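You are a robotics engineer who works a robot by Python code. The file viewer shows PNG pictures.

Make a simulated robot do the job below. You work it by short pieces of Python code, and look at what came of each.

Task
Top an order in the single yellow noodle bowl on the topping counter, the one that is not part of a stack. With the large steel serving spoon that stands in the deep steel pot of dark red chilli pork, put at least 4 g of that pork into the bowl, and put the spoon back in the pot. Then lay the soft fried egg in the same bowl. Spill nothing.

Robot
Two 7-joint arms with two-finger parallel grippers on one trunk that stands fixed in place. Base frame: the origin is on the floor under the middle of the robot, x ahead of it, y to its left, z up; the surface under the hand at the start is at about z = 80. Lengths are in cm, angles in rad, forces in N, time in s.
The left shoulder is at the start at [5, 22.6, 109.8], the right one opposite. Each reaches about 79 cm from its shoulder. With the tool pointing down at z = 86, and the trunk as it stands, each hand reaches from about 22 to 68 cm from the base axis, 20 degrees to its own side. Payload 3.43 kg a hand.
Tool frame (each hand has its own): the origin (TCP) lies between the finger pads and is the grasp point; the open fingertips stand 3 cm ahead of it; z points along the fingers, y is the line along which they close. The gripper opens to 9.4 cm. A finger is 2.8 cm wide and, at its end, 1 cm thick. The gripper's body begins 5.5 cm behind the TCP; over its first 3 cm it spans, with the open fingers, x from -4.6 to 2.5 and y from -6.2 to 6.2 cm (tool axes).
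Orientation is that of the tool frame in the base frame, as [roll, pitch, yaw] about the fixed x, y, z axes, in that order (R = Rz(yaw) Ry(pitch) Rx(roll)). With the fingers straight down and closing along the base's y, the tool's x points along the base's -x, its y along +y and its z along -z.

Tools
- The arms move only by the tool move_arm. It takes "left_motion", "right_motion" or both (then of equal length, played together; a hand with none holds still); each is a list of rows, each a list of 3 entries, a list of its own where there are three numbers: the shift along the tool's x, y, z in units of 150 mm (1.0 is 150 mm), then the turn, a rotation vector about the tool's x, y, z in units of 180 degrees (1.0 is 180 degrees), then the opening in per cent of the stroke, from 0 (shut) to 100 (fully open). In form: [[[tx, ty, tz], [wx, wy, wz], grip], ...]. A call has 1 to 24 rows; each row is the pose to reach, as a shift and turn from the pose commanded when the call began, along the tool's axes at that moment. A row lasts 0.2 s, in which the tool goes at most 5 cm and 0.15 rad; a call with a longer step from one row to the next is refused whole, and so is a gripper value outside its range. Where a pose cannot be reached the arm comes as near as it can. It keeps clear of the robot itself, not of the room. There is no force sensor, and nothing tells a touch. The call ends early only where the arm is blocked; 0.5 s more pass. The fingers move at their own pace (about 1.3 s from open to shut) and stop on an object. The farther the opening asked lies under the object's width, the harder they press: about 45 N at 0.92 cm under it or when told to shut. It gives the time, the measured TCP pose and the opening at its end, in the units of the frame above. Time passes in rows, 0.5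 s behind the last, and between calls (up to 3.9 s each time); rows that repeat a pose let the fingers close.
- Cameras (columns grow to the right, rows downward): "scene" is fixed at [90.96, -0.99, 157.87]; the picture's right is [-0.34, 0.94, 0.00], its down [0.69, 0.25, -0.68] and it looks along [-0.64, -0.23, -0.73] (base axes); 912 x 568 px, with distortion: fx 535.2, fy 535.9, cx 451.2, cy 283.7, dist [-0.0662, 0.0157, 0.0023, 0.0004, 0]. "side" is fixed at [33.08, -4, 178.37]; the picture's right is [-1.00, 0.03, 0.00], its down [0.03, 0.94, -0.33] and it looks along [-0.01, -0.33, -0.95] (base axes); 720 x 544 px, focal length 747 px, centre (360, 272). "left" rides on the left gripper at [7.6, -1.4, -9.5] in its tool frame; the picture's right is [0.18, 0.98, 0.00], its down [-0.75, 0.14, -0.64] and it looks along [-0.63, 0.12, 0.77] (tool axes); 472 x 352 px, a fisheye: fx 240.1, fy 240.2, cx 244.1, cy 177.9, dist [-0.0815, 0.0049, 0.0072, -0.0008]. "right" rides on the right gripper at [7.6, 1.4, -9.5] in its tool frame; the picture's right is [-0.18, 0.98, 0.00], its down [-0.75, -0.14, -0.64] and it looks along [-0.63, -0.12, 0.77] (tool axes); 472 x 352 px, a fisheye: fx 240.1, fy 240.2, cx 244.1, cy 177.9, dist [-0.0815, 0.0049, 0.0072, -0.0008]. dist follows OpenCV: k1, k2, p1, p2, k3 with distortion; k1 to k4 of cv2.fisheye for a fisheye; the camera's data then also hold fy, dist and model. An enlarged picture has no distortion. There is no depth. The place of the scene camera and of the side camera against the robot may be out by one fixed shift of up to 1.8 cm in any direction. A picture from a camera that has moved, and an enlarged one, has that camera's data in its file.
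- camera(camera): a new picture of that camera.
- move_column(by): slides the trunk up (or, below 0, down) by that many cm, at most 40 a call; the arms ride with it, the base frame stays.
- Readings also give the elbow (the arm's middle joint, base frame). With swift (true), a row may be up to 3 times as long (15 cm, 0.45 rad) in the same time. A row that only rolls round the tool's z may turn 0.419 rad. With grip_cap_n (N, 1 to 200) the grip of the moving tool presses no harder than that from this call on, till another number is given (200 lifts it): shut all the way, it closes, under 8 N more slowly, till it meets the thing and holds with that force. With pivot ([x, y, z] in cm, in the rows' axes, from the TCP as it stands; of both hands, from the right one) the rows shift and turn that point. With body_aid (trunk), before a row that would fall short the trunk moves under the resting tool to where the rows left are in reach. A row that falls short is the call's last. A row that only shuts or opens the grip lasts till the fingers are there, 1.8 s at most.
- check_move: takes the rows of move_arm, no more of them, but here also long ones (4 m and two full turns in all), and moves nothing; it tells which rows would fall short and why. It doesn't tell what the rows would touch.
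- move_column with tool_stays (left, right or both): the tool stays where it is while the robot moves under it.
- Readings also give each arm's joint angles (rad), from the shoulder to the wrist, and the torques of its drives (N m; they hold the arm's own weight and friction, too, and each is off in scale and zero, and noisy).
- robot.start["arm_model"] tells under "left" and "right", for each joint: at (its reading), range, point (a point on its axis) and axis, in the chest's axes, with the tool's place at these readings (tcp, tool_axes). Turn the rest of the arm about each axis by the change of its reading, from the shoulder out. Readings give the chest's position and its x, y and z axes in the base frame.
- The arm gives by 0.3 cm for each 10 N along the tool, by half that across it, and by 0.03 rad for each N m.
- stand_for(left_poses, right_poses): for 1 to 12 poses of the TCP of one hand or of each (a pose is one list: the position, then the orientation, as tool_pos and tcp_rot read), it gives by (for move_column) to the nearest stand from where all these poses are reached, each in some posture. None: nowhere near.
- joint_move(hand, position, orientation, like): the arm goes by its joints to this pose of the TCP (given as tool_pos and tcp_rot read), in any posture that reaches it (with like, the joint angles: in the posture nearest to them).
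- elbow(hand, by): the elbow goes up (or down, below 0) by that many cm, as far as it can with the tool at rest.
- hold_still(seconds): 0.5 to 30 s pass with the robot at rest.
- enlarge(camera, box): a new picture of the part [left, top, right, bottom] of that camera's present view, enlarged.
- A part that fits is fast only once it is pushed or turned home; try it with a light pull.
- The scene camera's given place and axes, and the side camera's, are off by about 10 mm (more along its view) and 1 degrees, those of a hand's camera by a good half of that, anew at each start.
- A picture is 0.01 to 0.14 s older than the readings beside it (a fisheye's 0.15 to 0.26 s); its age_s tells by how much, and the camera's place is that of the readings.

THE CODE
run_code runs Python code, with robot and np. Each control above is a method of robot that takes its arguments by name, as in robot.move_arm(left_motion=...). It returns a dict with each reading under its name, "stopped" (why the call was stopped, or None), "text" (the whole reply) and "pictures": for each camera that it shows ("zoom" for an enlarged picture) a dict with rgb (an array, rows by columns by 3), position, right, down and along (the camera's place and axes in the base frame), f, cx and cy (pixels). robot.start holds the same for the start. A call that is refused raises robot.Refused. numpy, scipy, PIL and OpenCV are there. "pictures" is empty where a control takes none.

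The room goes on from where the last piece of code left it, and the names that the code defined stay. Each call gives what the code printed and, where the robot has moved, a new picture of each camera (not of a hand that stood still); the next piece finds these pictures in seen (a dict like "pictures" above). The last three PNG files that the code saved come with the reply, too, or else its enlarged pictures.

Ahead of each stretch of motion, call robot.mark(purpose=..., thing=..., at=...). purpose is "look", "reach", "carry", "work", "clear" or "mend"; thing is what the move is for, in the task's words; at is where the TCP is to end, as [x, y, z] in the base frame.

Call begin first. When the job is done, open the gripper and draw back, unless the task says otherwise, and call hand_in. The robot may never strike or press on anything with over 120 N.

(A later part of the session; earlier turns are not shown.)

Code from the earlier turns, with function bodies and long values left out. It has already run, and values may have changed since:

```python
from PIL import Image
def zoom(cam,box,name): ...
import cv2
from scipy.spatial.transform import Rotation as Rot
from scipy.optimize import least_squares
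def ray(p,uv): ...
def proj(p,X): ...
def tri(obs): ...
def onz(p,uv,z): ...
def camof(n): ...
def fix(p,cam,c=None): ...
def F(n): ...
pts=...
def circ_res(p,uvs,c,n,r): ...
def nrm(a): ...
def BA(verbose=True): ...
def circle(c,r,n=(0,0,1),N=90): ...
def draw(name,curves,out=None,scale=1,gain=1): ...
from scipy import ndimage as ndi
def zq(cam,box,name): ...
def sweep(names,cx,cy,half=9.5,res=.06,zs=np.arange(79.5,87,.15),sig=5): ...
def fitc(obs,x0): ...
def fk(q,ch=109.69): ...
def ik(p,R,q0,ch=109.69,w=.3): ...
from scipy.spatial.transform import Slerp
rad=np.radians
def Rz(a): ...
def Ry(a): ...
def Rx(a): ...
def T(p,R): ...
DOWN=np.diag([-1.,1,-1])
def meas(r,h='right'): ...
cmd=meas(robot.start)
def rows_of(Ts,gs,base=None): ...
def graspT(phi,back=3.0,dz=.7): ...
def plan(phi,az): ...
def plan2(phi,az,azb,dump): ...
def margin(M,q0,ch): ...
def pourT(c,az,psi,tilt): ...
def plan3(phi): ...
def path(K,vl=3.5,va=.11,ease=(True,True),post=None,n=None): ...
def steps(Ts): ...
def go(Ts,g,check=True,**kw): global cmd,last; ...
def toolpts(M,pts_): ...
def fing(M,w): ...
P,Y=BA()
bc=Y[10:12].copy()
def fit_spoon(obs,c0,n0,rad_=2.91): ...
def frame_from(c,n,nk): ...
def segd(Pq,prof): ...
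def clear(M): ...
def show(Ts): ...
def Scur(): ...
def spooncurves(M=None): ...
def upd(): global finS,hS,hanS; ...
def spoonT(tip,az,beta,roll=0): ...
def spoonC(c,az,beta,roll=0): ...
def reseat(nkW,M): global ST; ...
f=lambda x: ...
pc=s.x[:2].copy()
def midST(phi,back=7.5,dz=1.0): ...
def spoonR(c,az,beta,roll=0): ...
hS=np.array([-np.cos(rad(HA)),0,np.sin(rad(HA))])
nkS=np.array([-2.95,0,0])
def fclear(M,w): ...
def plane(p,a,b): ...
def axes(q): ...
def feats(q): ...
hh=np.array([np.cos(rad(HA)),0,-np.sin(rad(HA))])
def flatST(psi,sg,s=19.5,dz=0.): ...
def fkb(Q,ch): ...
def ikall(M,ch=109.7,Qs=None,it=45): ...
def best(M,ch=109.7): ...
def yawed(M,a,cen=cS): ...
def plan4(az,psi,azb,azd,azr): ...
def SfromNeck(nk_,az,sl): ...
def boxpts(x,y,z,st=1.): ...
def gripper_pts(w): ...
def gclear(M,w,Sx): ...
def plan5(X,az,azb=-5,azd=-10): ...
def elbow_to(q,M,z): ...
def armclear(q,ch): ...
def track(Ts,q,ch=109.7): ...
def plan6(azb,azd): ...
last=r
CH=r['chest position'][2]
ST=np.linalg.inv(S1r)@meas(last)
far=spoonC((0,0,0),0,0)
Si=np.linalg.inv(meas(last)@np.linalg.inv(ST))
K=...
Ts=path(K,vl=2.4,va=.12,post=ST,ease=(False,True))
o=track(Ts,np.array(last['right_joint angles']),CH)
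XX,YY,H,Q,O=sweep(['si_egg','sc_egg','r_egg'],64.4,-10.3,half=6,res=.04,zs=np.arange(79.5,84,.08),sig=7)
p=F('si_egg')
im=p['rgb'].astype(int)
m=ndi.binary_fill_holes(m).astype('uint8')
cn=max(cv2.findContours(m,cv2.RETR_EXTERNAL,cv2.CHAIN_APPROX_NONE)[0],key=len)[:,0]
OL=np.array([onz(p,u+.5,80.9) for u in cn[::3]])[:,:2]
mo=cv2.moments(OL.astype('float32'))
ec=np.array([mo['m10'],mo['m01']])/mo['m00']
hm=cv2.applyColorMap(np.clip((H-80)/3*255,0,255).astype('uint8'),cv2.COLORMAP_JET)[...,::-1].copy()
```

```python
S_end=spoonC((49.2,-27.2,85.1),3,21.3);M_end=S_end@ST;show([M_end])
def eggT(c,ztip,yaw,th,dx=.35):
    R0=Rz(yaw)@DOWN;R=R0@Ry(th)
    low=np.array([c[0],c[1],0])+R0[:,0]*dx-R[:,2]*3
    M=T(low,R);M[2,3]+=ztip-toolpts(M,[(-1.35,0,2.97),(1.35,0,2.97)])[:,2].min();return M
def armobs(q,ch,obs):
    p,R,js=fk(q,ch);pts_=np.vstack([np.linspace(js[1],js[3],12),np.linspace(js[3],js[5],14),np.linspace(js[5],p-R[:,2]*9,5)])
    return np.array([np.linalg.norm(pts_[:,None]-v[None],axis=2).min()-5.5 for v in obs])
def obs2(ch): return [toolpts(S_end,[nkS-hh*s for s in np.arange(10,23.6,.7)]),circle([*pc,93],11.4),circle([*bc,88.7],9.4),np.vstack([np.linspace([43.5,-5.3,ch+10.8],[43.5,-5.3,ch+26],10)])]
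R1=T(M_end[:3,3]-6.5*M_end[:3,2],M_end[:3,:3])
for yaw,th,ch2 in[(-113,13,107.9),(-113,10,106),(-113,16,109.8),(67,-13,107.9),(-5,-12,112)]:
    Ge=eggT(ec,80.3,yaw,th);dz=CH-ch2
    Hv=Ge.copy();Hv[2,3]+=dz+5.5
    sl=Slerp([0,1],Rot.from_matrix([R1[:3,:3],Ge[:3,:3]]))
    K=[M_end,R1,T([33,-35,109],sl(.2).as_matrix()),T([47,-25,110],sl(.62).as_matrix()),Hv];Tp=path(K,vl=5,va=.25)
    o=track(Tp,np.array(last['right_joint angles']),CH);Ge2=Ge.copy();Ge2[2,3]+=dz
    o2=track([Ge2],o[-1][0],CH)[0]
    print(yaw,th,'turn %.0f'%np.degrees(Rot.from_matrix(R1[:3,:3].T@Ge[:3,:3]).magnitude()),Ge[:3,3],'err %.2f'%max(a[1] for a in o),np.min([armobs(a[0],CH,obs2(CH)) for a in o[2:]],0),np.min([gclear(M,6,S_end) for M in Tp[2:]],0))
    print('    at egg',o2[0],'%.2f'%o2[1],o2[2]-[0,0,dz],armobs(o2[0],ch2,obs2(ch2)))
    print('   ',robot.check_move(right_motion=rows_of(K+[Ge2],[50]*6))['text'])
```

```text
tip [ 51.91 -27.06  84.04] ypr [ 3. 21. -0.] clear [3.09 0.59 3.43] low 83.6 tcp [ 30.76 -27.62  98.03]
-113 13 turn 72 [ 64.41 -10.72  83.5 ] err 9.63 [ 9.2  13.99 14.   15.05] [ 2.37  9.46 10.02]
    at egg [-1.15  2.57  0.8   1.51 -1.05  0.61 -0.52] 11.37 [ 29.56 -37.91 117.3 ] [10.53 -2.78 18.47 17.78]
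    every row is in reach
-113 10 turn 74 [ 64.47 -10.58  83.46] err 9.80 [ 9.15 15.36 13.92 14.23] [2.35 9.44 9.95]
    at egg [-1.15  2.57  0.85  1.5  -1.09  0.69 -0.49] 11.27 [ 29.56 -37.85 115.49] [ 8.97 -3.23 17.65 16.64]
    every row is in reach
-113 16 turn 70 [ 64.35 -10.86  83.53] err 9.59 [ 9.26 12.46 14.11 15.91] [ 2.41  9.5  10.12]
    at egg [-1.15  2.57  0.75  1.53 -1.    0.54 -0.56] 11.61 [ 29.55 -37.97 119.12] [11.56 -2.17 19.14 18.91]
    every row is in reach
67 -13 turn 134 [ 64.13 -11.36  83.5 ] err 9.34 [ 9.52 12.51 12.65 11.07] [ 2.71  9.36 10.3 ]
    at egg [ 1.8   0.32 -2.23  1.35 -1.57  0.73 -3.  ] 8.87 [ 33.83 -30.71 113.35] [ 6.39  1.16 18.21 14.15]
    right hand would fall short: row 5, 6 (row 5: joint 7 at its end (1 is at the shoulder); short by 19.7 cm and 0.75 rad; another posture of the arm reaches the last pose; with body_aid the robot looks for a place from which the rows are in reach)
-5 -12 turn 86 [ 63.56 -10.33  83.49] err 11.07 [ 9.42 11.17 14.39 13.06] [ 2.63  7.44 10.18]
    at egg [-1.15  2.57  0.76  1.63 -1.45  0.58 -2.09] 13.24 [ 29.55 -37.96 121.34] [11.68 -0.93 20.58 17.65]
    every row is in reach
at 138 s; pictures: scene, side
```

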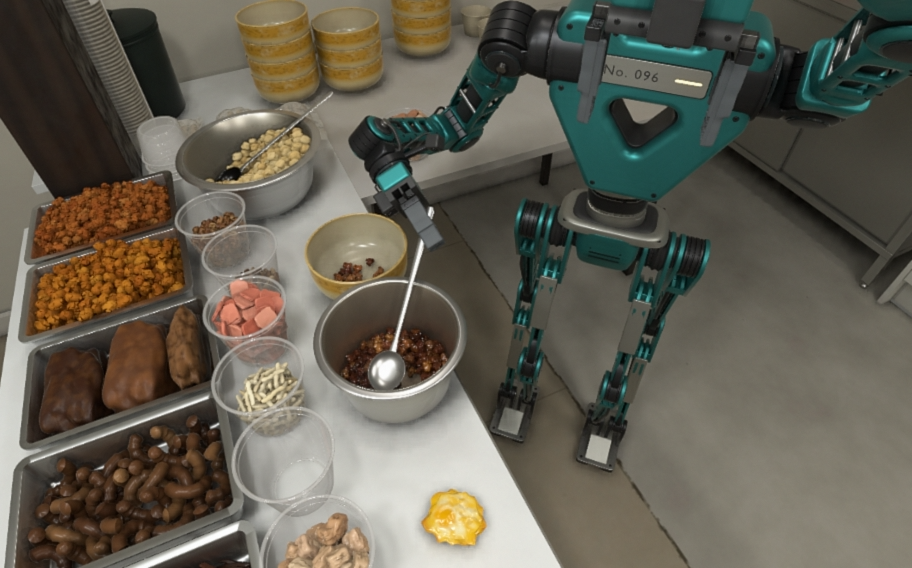

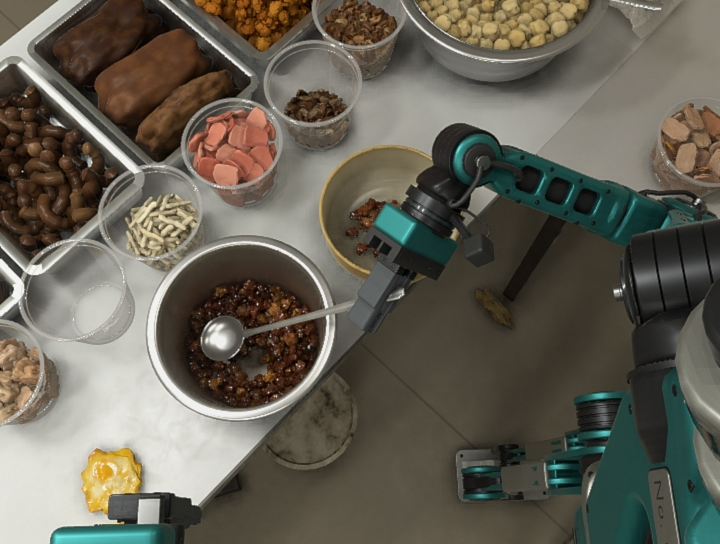

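```python
Ge=eggT(ec,80.3,-113,13);ch2=107.9;dz=CH-ch2;Hv=Ge.copy();Hv[2,3]+=dz+5.5;Ge2=Ge.copy();Ge2[2,3]+=dz
sl=Slerp([0,1],Rot.from_matrix([R1[:3,:3],Ge[:3,:3]]));SL=lambda u:sl(u).as_matrix()
qn=np.array(last['right_joint angles'])
var={'a':[T([35,-38,109],SL(0)),T([52,-27,111],SL(.2))],'b':[T([35,-39,108],SL(.1)),T([50,-30,108],SL(.35))],'c':[T([36,-40,110],SL(.05)),T([54,-32,112],SL(.25))],'d':[T([35,-38,107],SL(.1)),T([50,-25,106],SL(.3))]}
for k,v in var.items():
    Tp=path([M_end,R1]+v+[Hv],vl=4.5,va=.2)+[Ge2];o=track(Tp,qn,CH);print(k)
    for M,a in list(zip(Tp,o))[2::2]+[(Tp[-1],o[-1])]: print('  ',M[:3,3],a[0],'%.1f'%a[1],a[2],armobs(a[0],CH,obs2(CH)))
Q,m,js=ikall(Ge,ch2)
for i in np.argsort(-m)[:12]: print(Q[i],'%.2f'%m[i],js[i,3],armobs(Q[i],ch2,obs2(ch2)))
```

```text
a
   [ 27.9  -33.99 102.49] [-0.52  0.5   0.91  2.22 -1.27  1.53 -2.08] 0.0 [ -6.96 -38.41  97.77] [ 9.02 14.84 12.57 38.05]
   [ 34.14 -37.92 108.67] [-0.32  0.8   0.85  2.02 -1.2   1.5  -1.95] 0.0 [ -0.17 -45.32 101.31] [14.94 17.81 15.18 38.05]
   [ 41.2  -35.66 110.16] [-0.09  0.98  0.52  1.93 -1.25  1.32 -1.83] 0.0 [  5.24 -48.34 104.66] [16.02 16.68 15.03 35.84]
   [ 48.96 -29.74 110.91] [ 0.44  0.97 -0.02  1.85 -1.5   1.27 -1.53] 0.0 [ 14.08 -47.58 106.07] [15.74 17.37 12.5  28.84]
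   [ 55.02 -24.01 110.51] [ 0.8   0.77 -0.34  1.7  -1.79  1.38 -1.25] 0.0 [ 22.3  -43.2  106.65] [10.93 15.59 12.91 23.73]
   [ 60.11 -17.87 107.36] [ 1.05  0.51 -0.59  1.42 -2.04  1.55 -0.95] 0.0 [ 29.37 -36.4  108.95] [ 6.54 12.29 14.85 18.48]
   [ 63.78 -11.96 102.96] [ 1.28  0.18 -0.75  0.83 -2.17  1.64 -0.78] 0.0 [ 34.31 -26.51 113.6 ] [ 9.3  15.12 20.94 15.79]
   [ 64.41 -10.72  96.46] [ 1.28  0.06 -0.79  0.56 -2.2   1.52 -0.83] 0.0 [ 34.5  -22.94 113.35] [ 9.94 11.14 22.04 17.21]
   [ 64.41 -10.72  96.46] [ 1.28  0.06 -0.79  0.56 -2.2   1.52 -0.83] 0.0 [ 34.5  -22.94 113.35] [ 9.94 11.14 22.04 17.21]
b
   [ 27.86 -34.13 102.35] [-0.53  0.5   0.92  2.21 -1.28  1.53 -2.08] 0.0 [ -7.02 -38.43  97.82] [ 9.09 14.85 12.49 38.05]
   [ 34.06 -38.88 107.85] [-0.36  0.83  0.87  2.02 -1.24  1.5  -1.87] 0.0 [ -0.69 -45.95 102.22] [15.26 17.9  16.09 38.05]
   [ 41.24 -36.65 108.  ] [-0.16  1.06  0.51  1.94 -1.33  1.29 -1.68] 0.0 [  4.49 -49.47 106.63] [15.53 15.67 16.89 36.52]
   [ 48.9  -30.95 108.  ] [ 0.47  1.   -0.1   1.84 -1.61  1.34 -1.34] 0.0 [ 14.26 -48.   106.93] [15.84 15.66 13.31 29.91]
   [ 54.81 -25.28 107.35] [ 0.84  0.76 -0.4   1.66 -1.88  1.51 -1.08] 0.0 [ 22.99 -42.89 107.08] [10.68 15.24 13.49 24.6 ]
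   [ 59.99 -18.66 105.2 ] [ 1.08  0.48 -0.62  1.34 -2.07  1.63 -0.87] 0.0 [ 29.97 -35.56 109.25] [ 6.34 12.19 15.08 18.97]
   [ 63.76 -12.11 102.54] [ 1.29  0.16 -0.75  0.8  -2.18  1.65 -0.78] 0.0 [ 34.4  -26.12 113.77] [ 9.53 15.05 21.24 15.91]
   [ 64.41 -10.72  96.46] [ 1.27  0.06 -0.79  0.56 -2.21  1.52 -0.83] 0.0 [ 34.5  -22.92 113.32] [ 9.93 11.14 22.03 17.21]
   [ 64.41 -10.72  96.46] [ 1.27  0.06 -0.79  0.56 -2.21  1.52 -0.83] 0.0 [ 34.5  -22.92 113.32] [ 9.93 11.14 22.03 17.21]
c
   [ 27.8  -34.2  102.43] [-0.53  0.5   0.92  2.21 -1.27  1.53 -2.08] 0.0 [ -7.02 -38.43  97.82] [ 9.21 14.95 12.54 38.05]
   [ 33.52 -39.4  108.77] [-0.35  0.82  0.9   2.   -1.19  1.52 -1.93] 0.0 [ -0.65 -45.77 101.98] [16.17 18.89 16.08 38.05]
   [ 40.83 -39.07 110.9 ] [-0.15  1.06  0.59  1.85 -1.2   1.36 -1.84] 0.0 [  4.59 -49.61 106.88] [18.71 18.68 17.37 38.05]
   [ 49.78 -35.03 111.82] [ 0.49  1.05 -0.03  1.69 -1.4   1.32 -1.62] 0.0 [ 13.89 -48.95 108.55] [18.64 18.46 15.06 32.99]
   [ 55.86 -30.08 111.79] [ 0.85  0.86 -0.32  1.56 -1.67  1.41 -1.39] 0.0 [ 21.58 -45.14 108.93] [13.67 18.5  14.98 28.43]
   [ 60.32 -23.7  109.44] [ 1.07  0.64 -0.55  1.39 -1.91  1.51 -1.11] 0.0 [ 27.77 -39.79 110.28] [ 9.53 14.98 16.81 23.59]
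   [ 63.48 -15.69 105.02] [ 1.24  0.33 -0.74  1.02 -2.09  1.61 -0.86] 0.0 [ 33.09 -31.11 112.78] [ 8.31 14.43 18.94 17.91]
   [ 64.41 -10.72 101.96] [ 1.36  0.08 -0.82  0.6  -2.14  1.61 -0.79] 0.0 [ 35.02 -23.53 115.86] [11.95 15.52 24.16 14.49]
   [ 64.41 -10.72  96.46] [ 1.28  0.07 -0.83  0.56 -2.16  1.51 -0.82] 0.0 [ 34.55 -23.14 113.54] [10.06 11.14 22.15 17.19]
d
   [ 28.11 -34.2  102.48] [-0.52  0.51  0.91  2.21 -1.28  1.52 -2.07] 0.0 [ -6.79 -38.68  97.88] [ 9.12 14.81 12.69 38.05]
   [ 35.2  -37.99 107.  ] [-0.34  0.83  0.8   2.03 -1.28  1.46 -1.85] 0.0 [ -0.07 -46.   102.09] [14.17 16.46 15.42 38.05]
   [ 41.84 -33.81 106.74] [-0.1   1.    0.42  1.99 -1.41  1.27 -1.64] 0.0 [  5.31 -48.51 104.93] [13.19 13.7  14.92 34.62]
   [ 48.61 -26.37 106.15] [ 0.41  0.89 -0.1   1.93 -1.72  1.29 -1.31] 0.0 [ 14.59 -45.97 103.92] [11.83 14.42 10.2  27.49]
   [ 54.98 -20.28 105.11] [ 0.77  0.64 -0.41  1.72 -2.    1.47 -1.04] 0.0 [ 23.63 -40.14 104.4 ] [ 6.64 11.85 10.76 21.68]
   [ 61.12 -14.15 103.22] [ 1.1   0.33 -0.63  1.22 -2.19  1.65 -0.81] 0.0 [ 31.67 -31.15 108.94] [ 4.52 10.89 15.06 16.84]
   [ 64.41 -10.72 101.96] [ 1.34  0.06 -0.71  0.6  -2.25  1.64 -0.81] 0.0 [ 34.94 -22.99 115.34] [11.67 15.52 23.88 14.48]
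   [ 64.41 -10.72  96.46] [ 1.26  0.05 -0.73  0.56 -2.27  1.54 -0.84] 0.0 [ 34.44 -22.64 113.07] [ 9.8  11.14 21.92 17.22]
[ 1.41  0.13 -1.35  0.56  1.48 -1.37  2.37] 0.53 [ 35.05 -24.68 103.46] [ 0.54  4.01 12.78 16.62]
[ 1.46  0.14 -1.52  0.56  1.64 -1.33  2.37] 0.53 [ 35.17 -24.82 104.51] [ 1.11  4.33 13.52 16.28]
[ 1.52  0.14 -1.75  0.56 -1.28  1.26 -0.79] 0.52 [ 35.31 -24.7  105.92] [ 2.11  4.77 14.69 15.72]
[ 1.4   0.13 -1.33  0.56 -1.68  1.38 -0.78] 0.52 [ 35.03 -24.62 103.34] [ 0.5   3.97 12.71 16.65]
[ 1.4   0.13 -1.33  0.56 -1.68  1.38 -0.78] 0.52 [ 35.03 -24.61 103.33] [ 0.5   3.97 12.71 16.65]
[ 1.59  0.11 -2.02  0.56 -1.01  1.2  -0.82] 0.51 [ 35.4  -24.18 107.55] [ 3.33  5.25 16.06 14.84]
[ 1.33  0.1  -1.04  0.56 -1.96  1.46 -0.8 ] 0.50 [ 34.76 -23.91 101.62] [ 0.06  3.15 11.78 17.05]
[ 1.32  0.1  -1.01  0.56 -1.99  1.47 -0.8 ] 0.50 [ 34.74 -23.83 101.49] [ 0.06  3.02 11.72 17.08]
[ 1.3   0.09 -0.93  0.56  1.07 -1.49  2.33] 0.49 [ 34.64 -23.55 101.01] [ 0.08  2.58 11.53 17.16]
[ 1.29  0.08 -0.88  0.56  1.03 -1.5   2.33] 0.48 [ 34.6  -23.37 100.79] [ 0.13  2.37 11.48 17.19]
[ 1.61  0.1  -2.1   0.56 -0.93  1.18 -0.83] 0.47 [ 35.42 -23.94 107.99] [ 3.7   5.36 16.46 14.55]
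[ 1.25  0.04 -0.68  0.56  0.83 -1.55  2.29] 0.44 [ 34.38 -22.44  99.89] [ 0.59  1.56 11.45 17.24]
at 138 s; pictures: none, as the robot has not moved
```

```python
for yaw,th,ch2 in[(-115,18,114.9),(-118,21,116.9),(-120,26,120.8),(-5,-16,120.8),(-5,-13,117.9),(-118,18,115.9)]:
    Ge=eggT(ec,80.3,yaw,th);dz=CH-ch2;Hv=Ge.copy();Hv[2,3]+=dz+7;Ge2=Ge.copy();Ge2[2,3]+=dz
    sl=Slerp([0,1],Rot.from_matrix([R1[:3,:3],Ge[:3,:3]]));SL=lambda u:sl(u).as_matrix()
    Tp=path([M_end,R1,T([36,-40,110],SL(.05)),T([54,-32,112],SL(.25)),T([62,-17,106],SL(.8)),Hv],vl=4.5,va=.2)+[Ge2];o=track(Tp,qn,CH)
    a=o[-1];print(yaw,th,ch2,'err %.2f'%max(a[1] for a in o),a[0],a[2]-[0,0,dz],'way',np.min([armobs(a[0],CH,obs2(CH)) for a in o[2:-1]],0),'at egg',armobs(a[0],ch2,obs2(ch2)))
```

```text
-115 18 114.9 err 0.00 [ 1.16  0.09 -0.82  0.54 -2.14  1.33 -0.86] [ 33.4  -23.73 103.98] way [ 7.29 10.38 12.47 18.37] at egg [ 1.88  3.78 13.45 21.96]
-118 21 116.9 err 0.00 [ 1.1   0.11 -0.79  0.59 -2.14  1.26 -0.83] [ 32.64 -24.53 104.29] way [ 5.76  8.39 12.65 18.79] at egg [ 1.52  3.35 13.15 23.98]
-120 26 120.8 err 0.00 [ 1.02  0.12 -0.75  0.55 -2.11  1.13 -0.89] [ 31.63 -24.73 106.2 ] way [ 2.65  4.96 12.54 19.62] at egg [ 2.51  1.95 14.56 26.89]
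-5 -16 120.8 err 0.00 [ 1.09  0.07 -1.12  0.66 -2.35  1.19 -2.48] [ 32.32 -22.91 107.35] way [ 5.57  7.26 12.64 15.28] at egg [ 4.58  5.32 16.54 23.72]
-5 -13 117.9 err 0.00 [ 1.14  0.07 -1.11  0.65 -2.29  1.29 -2.52] [ 33.04 -22.81 106.04] way [ 7.49  9.24 12.37 15.26] at egg [ 3.81  5.14 15.59 21.67]
-118 18 115.9 err 0.00 [ 1.14  0.09 -0.81  0.55 -2.16  1.3  -0.81] [ 33.17 -23.7  104.39] way [ 6.89  9.59 12.56 18.19] at egg [ 2.13  3.86 13.76 22.54]
at 138 s; pictures: none, as the robot has not moved
```

```python
Ts=path([cmd,M_end],vl=.9,va=.04);n=len(Ts)
robot.mark(purpose='carry',thing='large steel serving spoon back in the pot',at=M_end[:3,3].tolist())
r=go(Ts+[M_end.copy(),M_end.copy()],[0]*n+[20,38])
Ts=path([cmd,R1],vl=2.6,ease=(True,False))
robot.mark(purpose='clear',thing='large steel serving spoon',at=R1[:3,3].tolist())
r=go(Ts,42)
zq('scene',[300,185,480,420],'sc_a');zq('side',[150,200,430,410],'si_a')
cs=[circle(S_end[:3,3],2.95,S_end[:3,2]),toolpts(S_end,[nkS,nkS+hS*23.53]),circle([*pc,Y[8]],Y[9])]
for n in['sc_a','si_a']: draw(n,cs,gain=1.2)
```

```text
6 rows; steps (np.float64(0.612164699215274), 0.01368496799859202)
t 139.9 stopped None pos [ 30.77 -27.54  97.92] err [ 0.01  0.08 -0.11] deg [ 0.03 -0.26  0.29] w 3.54
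 q [-0.476, 0.407, 0.628, 2.281, -1.518, 1.377, -2.068] tau [1.04, 4.98, 2.85, 4.24, 0.76, -0.55, 0.07] chest [0.08, 0.04, 120.79]
4 rows; steps (np.float64(2.096774193548388), 8.035570459178424e-17)
t 141.3 stopped None pos [ 27.41 -32.26 100.87] err [0.09 0.13 0.09] deg [ 0.08 -0.22  0.14] w 3.94
 q [-0.559, 0.436, 0.874, 2.262, -1.321, 1.497, -2.105] tau [-0.68, 5.14, 3.44, 3.85, 0.81, -0.48, 0.13] chest [0.09, 0.04, 120.79]
at 141 s; pictures: scene, right, side, ov_sc_a.png, ov_si_a.png
```

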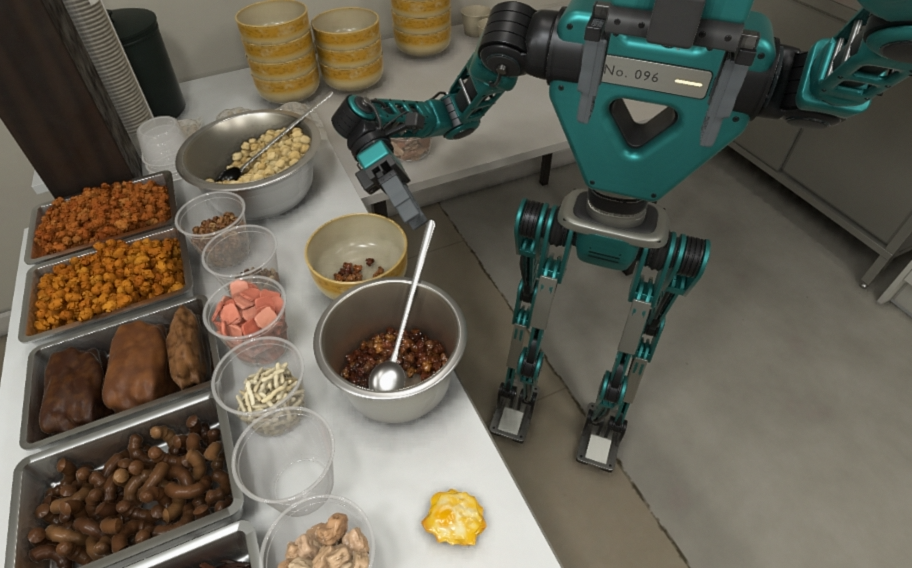

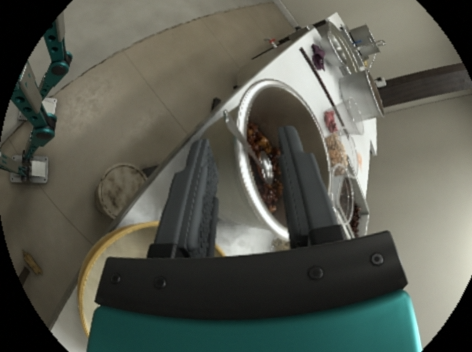

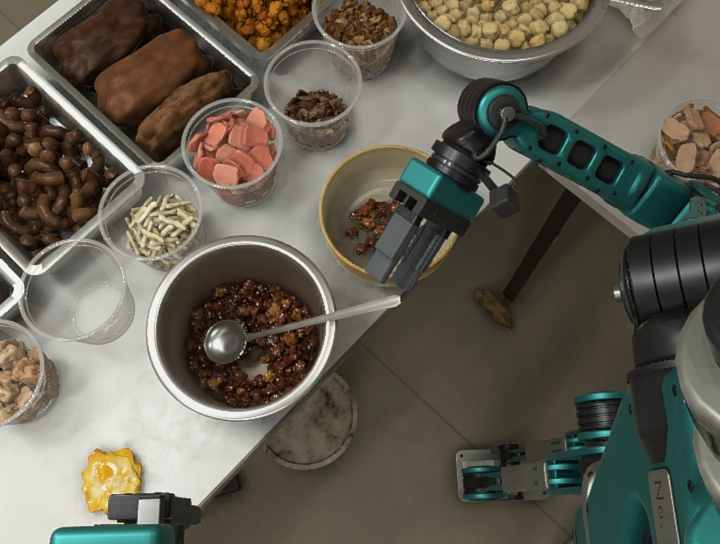

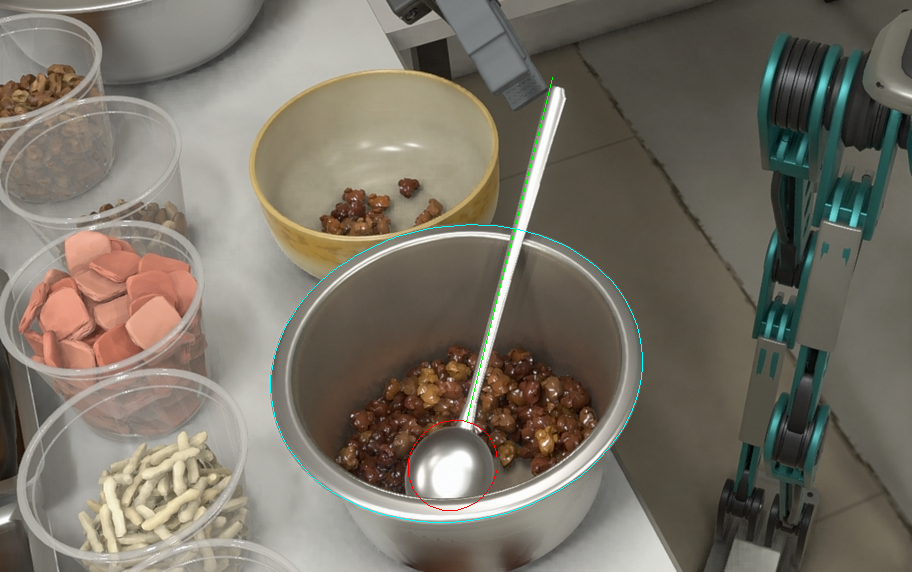

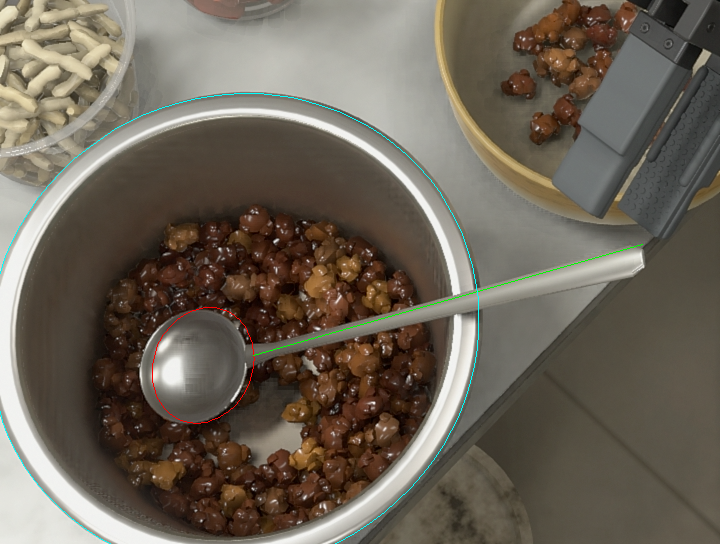

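```python
YAW,TH=-116,15;dz=10.
Ge=eggT(ec,80.3,YAW,TH);Hv=Ge.copy();Hv[2,3]+=dz+8;Ge2=Ge.copy();Ge2[2,3]+=dz
sl=Slerp([0,1],Rot.from_matrix([cmd[:3,:3],Ge[:3,:3]]));SL=lambda u:sl(u).as_matrix()
K=[cmd,T(cmd[:3,3]-3.5*cmd[:3,2]+[.8,0,0],cmd[:3,:3]),T([36,-40,110],SL(.06)),T([54,-32,112.5],SL(.28)),T([62,-17.5,107],SL(.8)),Hv]
Ts=path(K,vl=4.1,va=.125);print(len(Ts),steps(Ts))
o=track(Ts+[Ge2],np.array(last['right_joint angles']),CH)
print('err %.2f'%max(a[1] for a in o),o[-2],o[-1],np.min([armobs(a[0],CH,obs2(CH)) for a in o[1:-1]],0))
gs=[42,42,42]+list(np.linspace(45,100,len(Ts)-5))+[100,100]
print([gclear(M,g*.094,S_end).round(1).tolist() for M,g in list(zip(Ts,gs))[:8]])
assert min(gclear(M,g*.094,S_end)[0] for M,g in zip(Ts,gs))>2
robot.mark(purpose='reach',thing='soft fried egg',at=Ge[:3,3].tolist())
r=go(Ts,gs);print(r['right_elbow'])
```

```text
19 (np.float64(4.612919927779774), 0.1328887670649835)
err 0.00 (array([ 1.33,  0.12, -0.84,  0.68, -2.1 ,  1.59, -0.71]), np.float64(0.00010067233650066139), array([ 34.78, -24.84, 114.93])) (array([ 1.23,  0.1 , -0.87,  0.59, -2.13,  1.43, -0.77]), np.float64(0.0001050547149959646), array([ 34.04, -23.95, 111.82])) [ 8.69 14.73 12.8  15.46]
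[[2.9, 9.3, 8.6], [4.5, 10.8, 9.9], [6.6, 11.7, 12.6], [9.6, 12.5, 15.1], [12.5, 13.1, 16.6], [14.2, 13.2, 17.5], [15.9, 13.4, 19.0], [17.7, 14.0, 20.9]]
19 rows; steps (np.float64(4.612919927779774), 0.1328887670649835)
t 146.1 stopped None pos [ 64.19 -10.55 101.64] err [-0.16  0.25  0.12] deg [-0.09 -0.1   0.  ] w 9.41
 q [1.368, 0.154, -0.984, 0.691, -1.967, 1.545, -0.677] tau [17.46, 0.0, 3.84, 3.31, 0.12, -0.37, 0.12] chest [0.07, 0.02, 120.79]
[34.75, -25.92, 115.8]
at 146 s; pictures: scene, right, side
```

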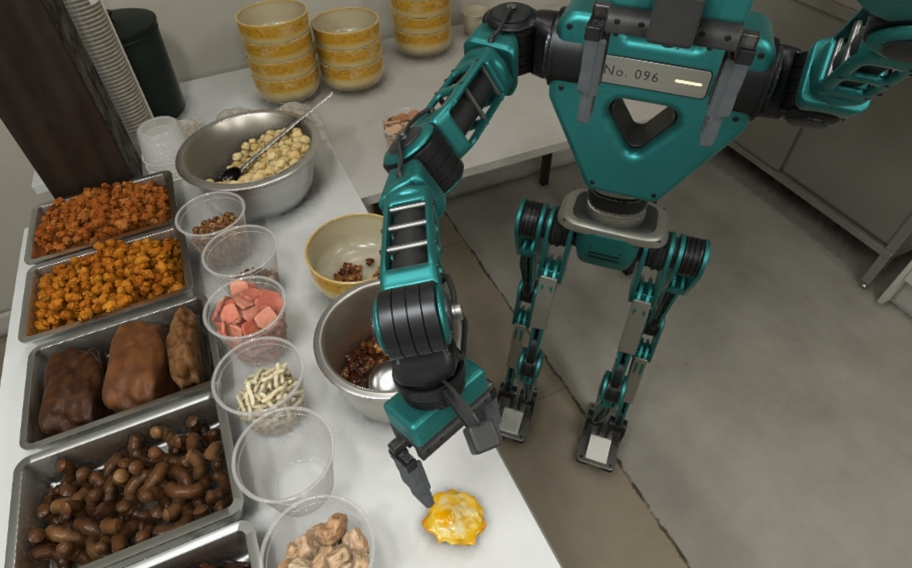

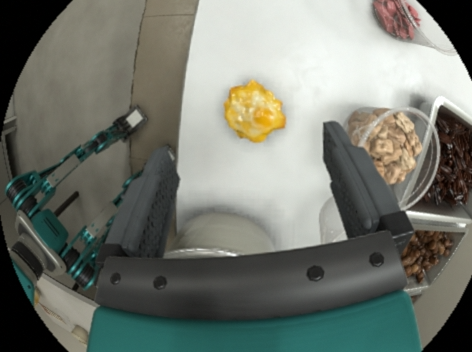

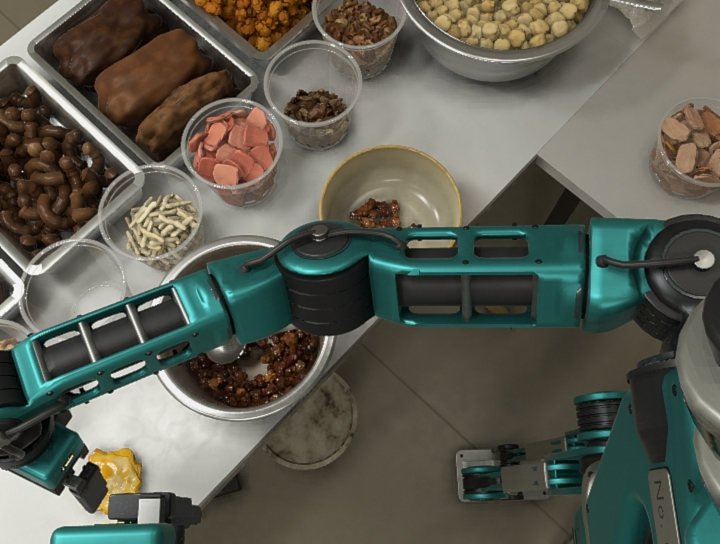

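```python
zq('right',[210,68,300,158],'r_egg2');zq('right',[310,80,460,260],'r_cup');zq('scene',[220,395,400,568],'sc_cup')
draw('r_egg2',[np.c_[OL,np.full(len(OL),80.9)]]+[[P[k]] for k in['e0','e1','e2','e3','e4']],scale=1.8)
draw('r_cup',[],scale=1.8);draw('sc_cup',[])
```

```text
at 146 s; pictures: ov_r_egg2.png, ov_r_cup.png, ov_sc_cup.png
```

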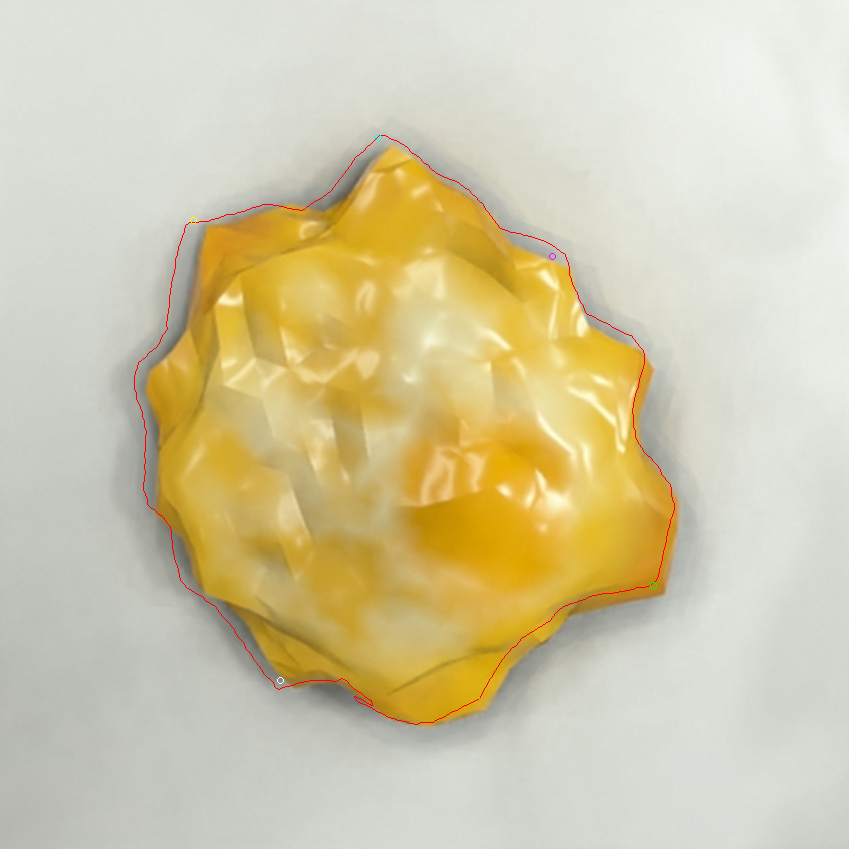

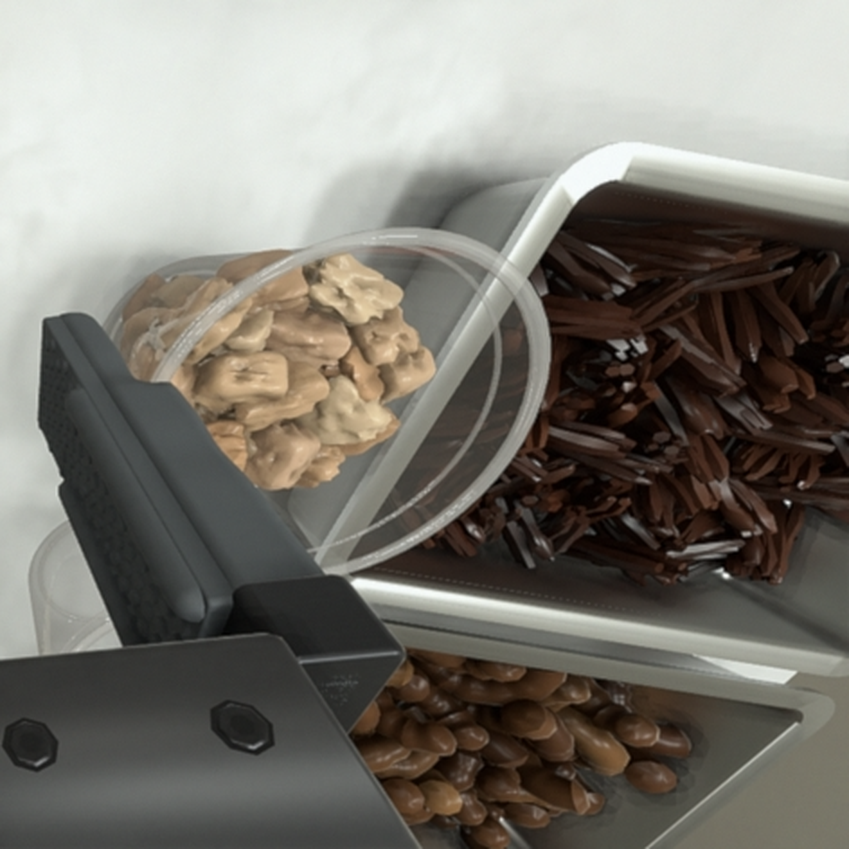

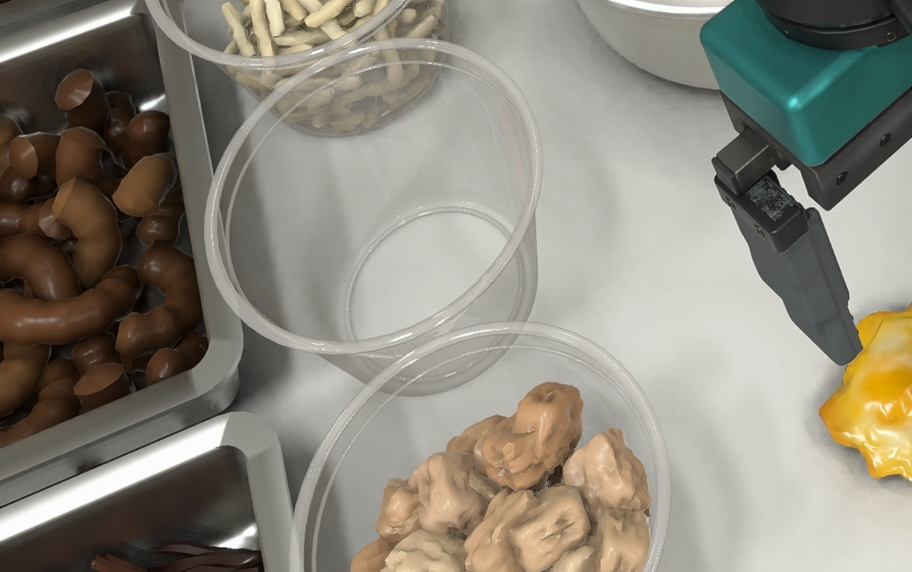

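```python
cupA=fitc({'sc_cup':[(292,540),(320,450),(380,375),(450,332),(520,322),(600,345),(655,420),(671,500)],'r_cup':[(u/1.8,v/1.8) for u,v in[(152,378),(210,305),(300,250),(400,227),(490,248),(540,305),(552,365),(525,450),(440,535),(350,573)]]},[76,-22,91,6.7]);print(cupA)
cupB=fitc({'sc_cup':[(205,230),(235,140),(310,65),(410,38),(490,62),(542,150),(520,250),(440,328),(340,355),(250,320)],'s_side':[(20,290),(40,252),(75,240),(115,255),(131,290),(110,332),(70,343)]},[66,-31,91,6.7]);print(cupB)
def objclear(M,w):
    W=toolpts(M,gripper_pts(w));out=[]
    for cu in(cupA[0],cupB[0]): out.append(segd(np.c_[np.linalg.norm(W[:,:2]-cu[:2],axis=1),W[:,2]],[(4.5,80),(cu[3],cu[2])]).min())
    return np.array(out)
for z in[0,2,4,8]:
    M=Ge.copy();M[2,3]+=z;print(z,objclear(M,9.4),gclear(M,9.4,S_end))
```

```text
(array([ 76.94, -22.6 ,  91.62,   6.59]), np.float64(0.22847064786855548))
(array([ 67.63, -33.07,  90.63,   6.81]), np.float64(0.4857857627410479))
0 [4.22 8.29] [18.    5.35 32.22]
2 [3.86 9.09] [18.48  5.79 32.69]
4 [3.74 9.82] [18.98  6.34 33.18]
8 [ 4.02 11.02] [20.49  7.35 34.3 ]
at 146 s; pictures: none, as the robot has not moved
```

```python
robot.mark(purpose='reach',thing='soft fried egg',at=Ge[:3,3].tolist())
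r=robot.elbow(hand='right',by=11);last=r;print(r['right_elbow'],r['right_joint angles'],r['right_tool_pos'],r['stopped'])
q=np.array(r['right_joint angles']);o=track([Hv,Ge2],q,CH);cl=armobs(o[-1][0],CH-dz,obs2(CH-dz));print(o[-1],cl)
assert cl[:3].min()>5 and cl[3]>4
r=robot.move_column(by=-dz);last=r;CH=r['chest position'][2];cmd[2,3]-=dz;print(r['right_tool_pos'],r['right_elbow'],r['chest position'],r['stopped'],meas(r)[:3,3]-cmd[:3,3])
```

```text
[34.75, -24.04, 126.45] [1.806, 0.096, -2.405, 0.684, -0.571, 1.114, -0.819] [64.32, -10.64, 101.46] None
(array([ 1.62,  0.08, -2.37,  0.59, -0.64,  1.03, -0.85]), np.float64(0.00010791901247441078), array([ 35.43, -23.53, 121.01])) [ 6.48  4.9  19.27 15.16]
Traceback (most recent call last):
  File "code78", line 5, in <module>
    assert cl[:3].min()>5 and cl[3]>4
           ^^^^^^^^^^^^^^^^^^^^^^^^^^
AssertionError
at 148 s; pictures: scene, side
```

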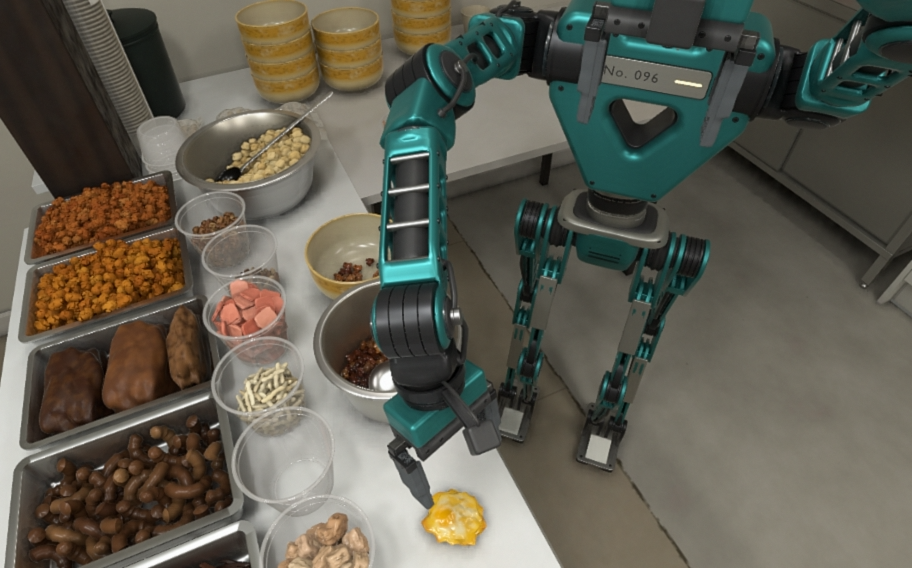

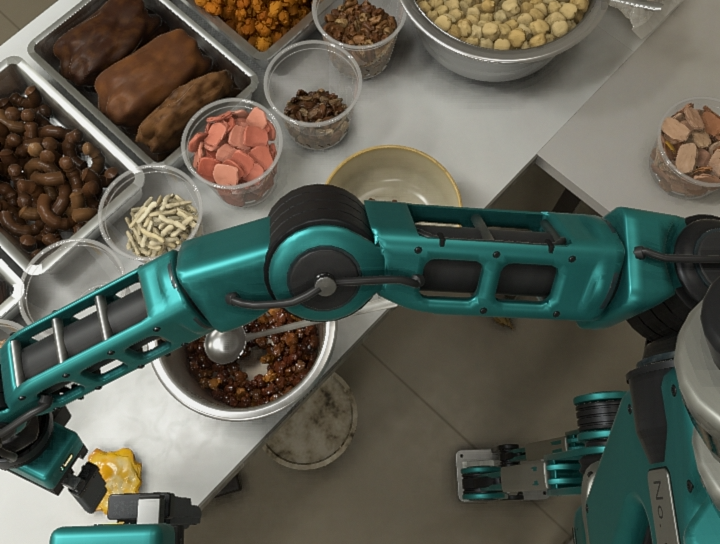

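```python
r=robot.move_column(by=-dz);last=r;CH=r['chest position'][2];cmd[2,3]-=dz;print(r['right_tool_pos'],r['right_elbow'],r['chest position'],r['stopped'],meas(r)[:3,3]-cmd[:3,3])
zq('right',[170,55,330,200],'r_egg3')
Mm=meas(last)
draw('r_egg3',[np.c_[OL,np.full(len(OL),80.9)]]+[[P[k]] for k in['e0','e1','e2','e3','e4']]+fing(Mm,9.4)+fing(Ge,9.4),scale=2)
```

```text
[64.43, -10.46, 91.68] [34.99, -23.98, 116.33] [0.02, 0.05, 110.69] None [0.08 0.34 0.16]
at 150 s; pictures: scene, right, left, side, ov_r_egg3.png
```

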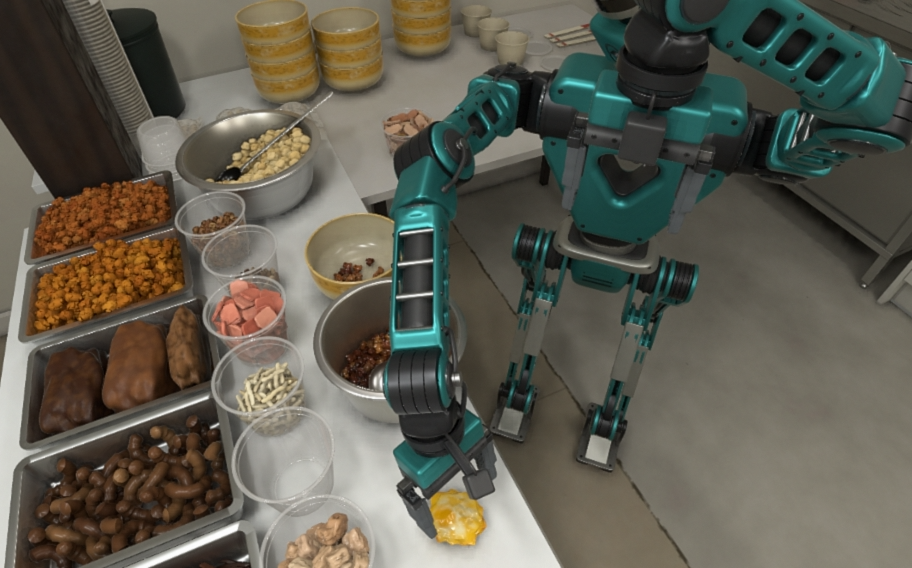

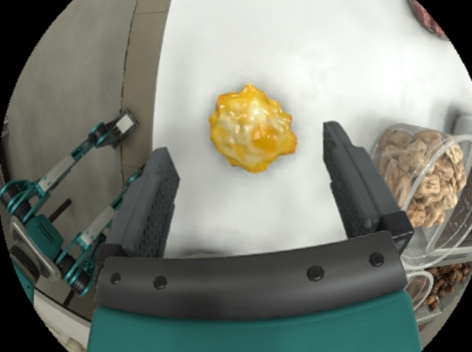

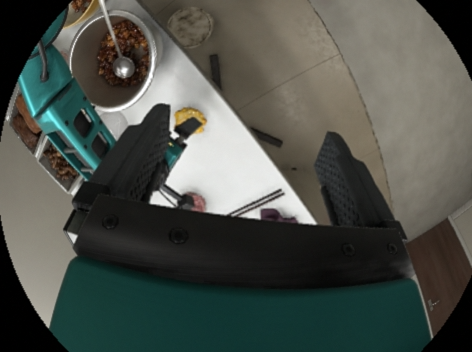

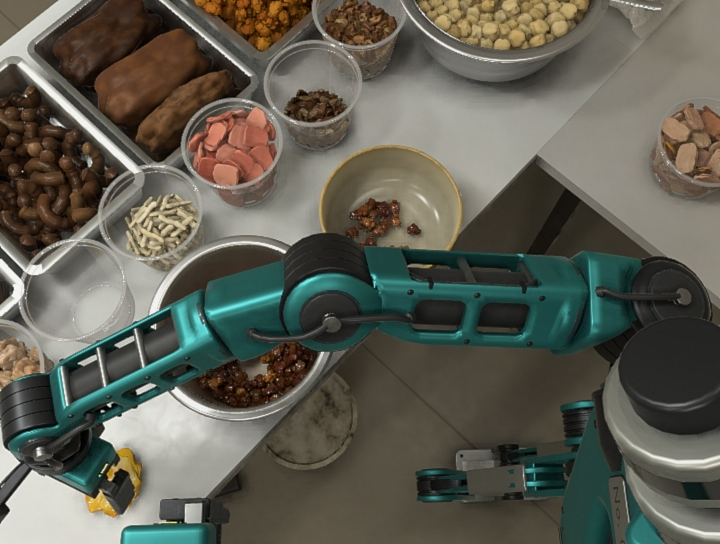

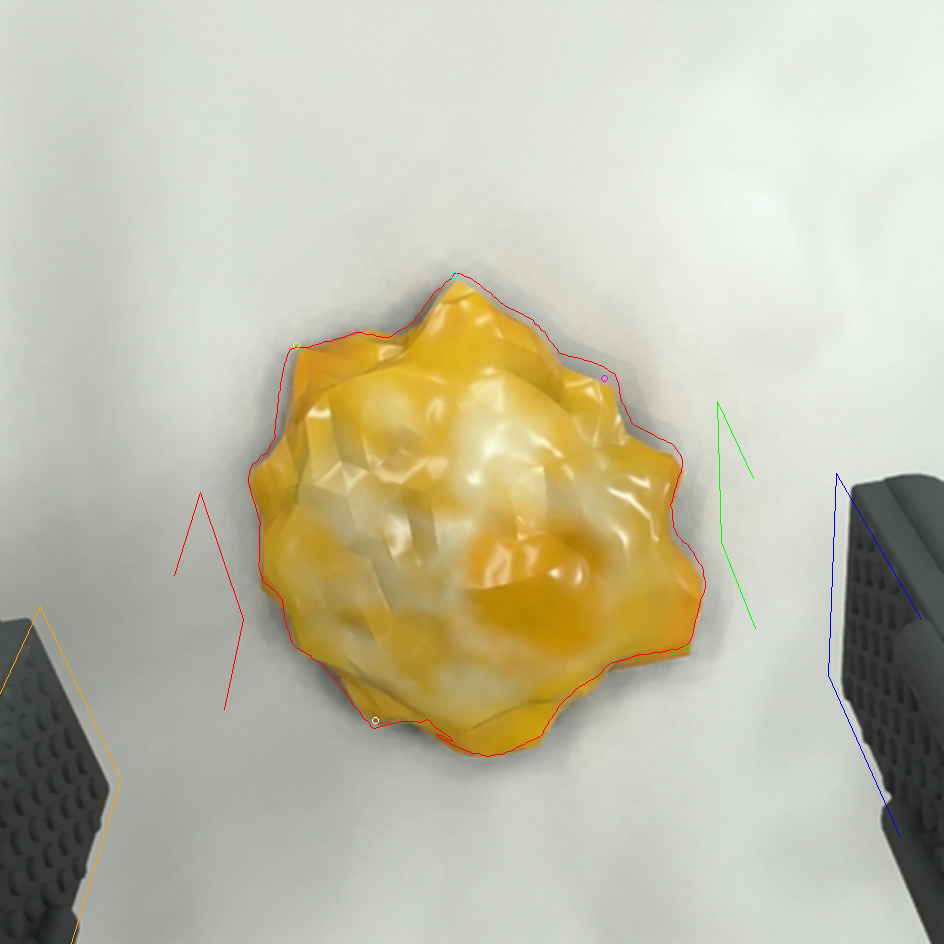

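```python
zq('right',[125,10,205,150],'r_edge');zq('scene',[480,420,570,568],'sc_edge')
def edgepts(name,A,B,half=25,n=25):
    p=F(name);g=ndi.gaussian_filter(p['rgb'].astype(float).mean(2),1);uv=proj(p,np.linspace(A,B,400));Hh,W=g.shape
    k=(uv[:,0]>half)&(uv[:,0]<W-half)&(uv[:,1]>half)&(uv[:,1]<Hh-half);uv=uv[k]
    if len(uv)<5: return []
    d=uv[-1]-uv[0];d/=np.linalg.norm(d);nn=np.array([-d[1],d[0]]);out=[]
    for u in uv[np.linspace(0,len(uv)-1,n).astype(int)]:
        s=np.arange(-half,half,.25);v=ndi.map_coordinates(g,[(u[1]+s*nn[1])-.5,(u[0]+s*nn[0])-.5],order=1);gr=np.abs(np.gradient(v));i=gr.argmax()
        if gr[i]>2.5: out.append(u+s[i]*nn)
    return out
ed=np.array([21.4,21.1,0]);ed/=np.linalg.norm(ed);e0=np.array([50.1,-10.5,80.2])
EO={}
for n,a,b in[('r_edge',-3,25),('sc_edge',-8,12),('r_p3',-5,12),('r_pre2',-25,-5),('sc_p3',-8,0),('l_pot',-8,8)]:
    EO[n]=edgepts(n,e0+a*ed,e0+b*ed,half=14);print(n,len(EO[n]))
def fitedge(names):
    def f(x):
        p0=np.array([50.1,x[0],x[1]]);d=np.array([np.cos(x[2]),np.sin(x[2]),0]);out=[]
        for n in names:
            for u in EO[n]:
                o,r_=ray(F(n),u);m=np.cross(d,r_);out.append((p0-o)@m/np.linalg.norm(m))
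        return np.array(out)
    s=least_squares(f,[-10.5,80.2,.78],loss='soft_l1',f_scale=.05);return s.x,np.median(np.abs(s.fun))
for ns in[['r_edge','r_p3'],['r_edge','r_p3','r_pre2'],['sc_edge','r_p3'],['sc_edge','r_edge','r_p3','r_pre2','l_pot']]: print(ns,fitedge(ns))
# heights of the egg's tips from the hand camera alone and with the fixed cameras
tp={'e2':[('r_egg3',(296/2,348/2)),('r_egg2',(205/1.8,226/1.8))],'e1':[('r_egg3',(459/2,280/2)),('r_egg2',(394/1.8,147/1.8))],'e0':[('r_egg3',(689/2,656/2)),('r_egg2',(665/1.8,594/1.8))]}
for k,v in tp.items():
    ob=[(F(n),u) for n,u in v+pts[k]];print(k,P[k],tri(ob),tri([o for o,(n,u) in zip(ob,v+pts[k]) if n[0]=='r'])[0])
zq('scene',[385,455,505,560],'sc_f');draw('sc_f',fing(Mm,9.4)+fing(Mm,11.4))
```

```text
r_edge 25
sc_edge 22
r_p3 25
r_pre2 25
sc_p3 25
l_pot 25
['r_edge', 'r_p3'] (array([-10.48,  80.16,   0.78]), np.float64(0.009763391575865943))
['r_edge', 'r_p3', 'r_pre2'] (array([-10.5 ,  80.15,   0.78]), np.float64(0.009466273912959075))
['sc_edge', 'r_p3'] (array([-10.55,  80.1 ,   0.78]), np.float64(0.010369480202026752))
['sc_edge', 'r_edge', 'r_p3', 'r_pre2', 'l_pot'] (array([-10.52,  80.14,   0.78]), np.float64(0.024115706748884795))
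e2 [64.03 -5.88 80.71] (array([64.05, -5.92, 80.7 ]), array([0.04, 0.15, 0.02, 0.09, 0.07])) [64.06 -5.94 80.75]
e1 [66.97 -6.59 81.08] (array([67.  , -6.66, 81.06]), array([0.03, 0.19, 0.07, 0.09, 0.09])) [67.02 -6.7  81.11]
e0 [ 66.74 -14.54  81.  ] (array([ 66.74, -14.6 ,  81.14]), array([0.06, 0.14, 0.09, 0.08])) [ 66.74 -14.82  80.74]
at 151 s; pictures: ov_sc_f.png
```

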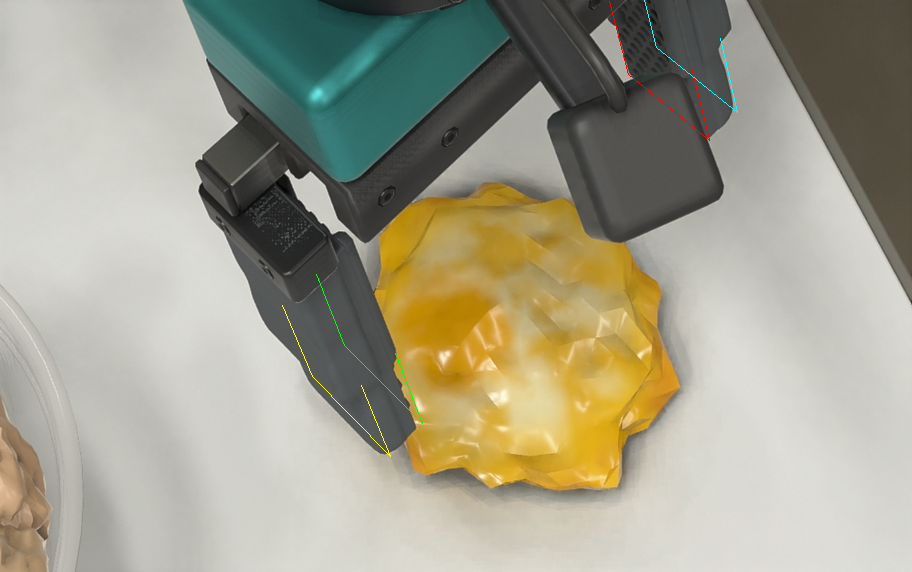

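```python
Ge=eggT(ec+np.array([.08,-.08]),80.33,YAW,TH)
off=meas(last)[:3,3]-cmd[:3,3];M=Ge.copy();M[2,3]+=1.8;M[:3,3]-=off*.7
robot.mark(purpose='reach',thing='soft fried egg',at=Ge[:3,3].tolist())
r=go(path([cmd,M],vl=2.2),100);print(r['right_elbow'],meas(r)[:3,3]-Ge[:3,3])
zq('right',[140,50,370,230],'r_egg3');Mm=meas(last)
draw('r_egg3',[np.c_[OL,np.full(len(OL),80.9)]]+fing(Mm,9.4)+fing(Ge,9.4),scale=2)
```

```text
5 rows; steps (np.float64(1.9660565006875121), 1.6494792538197165e-16)
t 152.4 stopped None pos [ 64.3  -10.81  85.4 ] err [-0.07  0.31  0.17] deg [-0.19  0.01 -0.05] w 9.41
 q [1.632, 0.127, -2.203, 0.639, -0.819, 1.073, -0.792] tau [18.03, -0.31, 2.81, -3.62, 0.21, -0.37, 0.05] chest [0.01, 0.02, 110.78]
[35.47, -24.82, 111.48] [-0.13  0.07  1.85]
at 152 s; pictures: scene, right, side, ov_r_egg3.png
```

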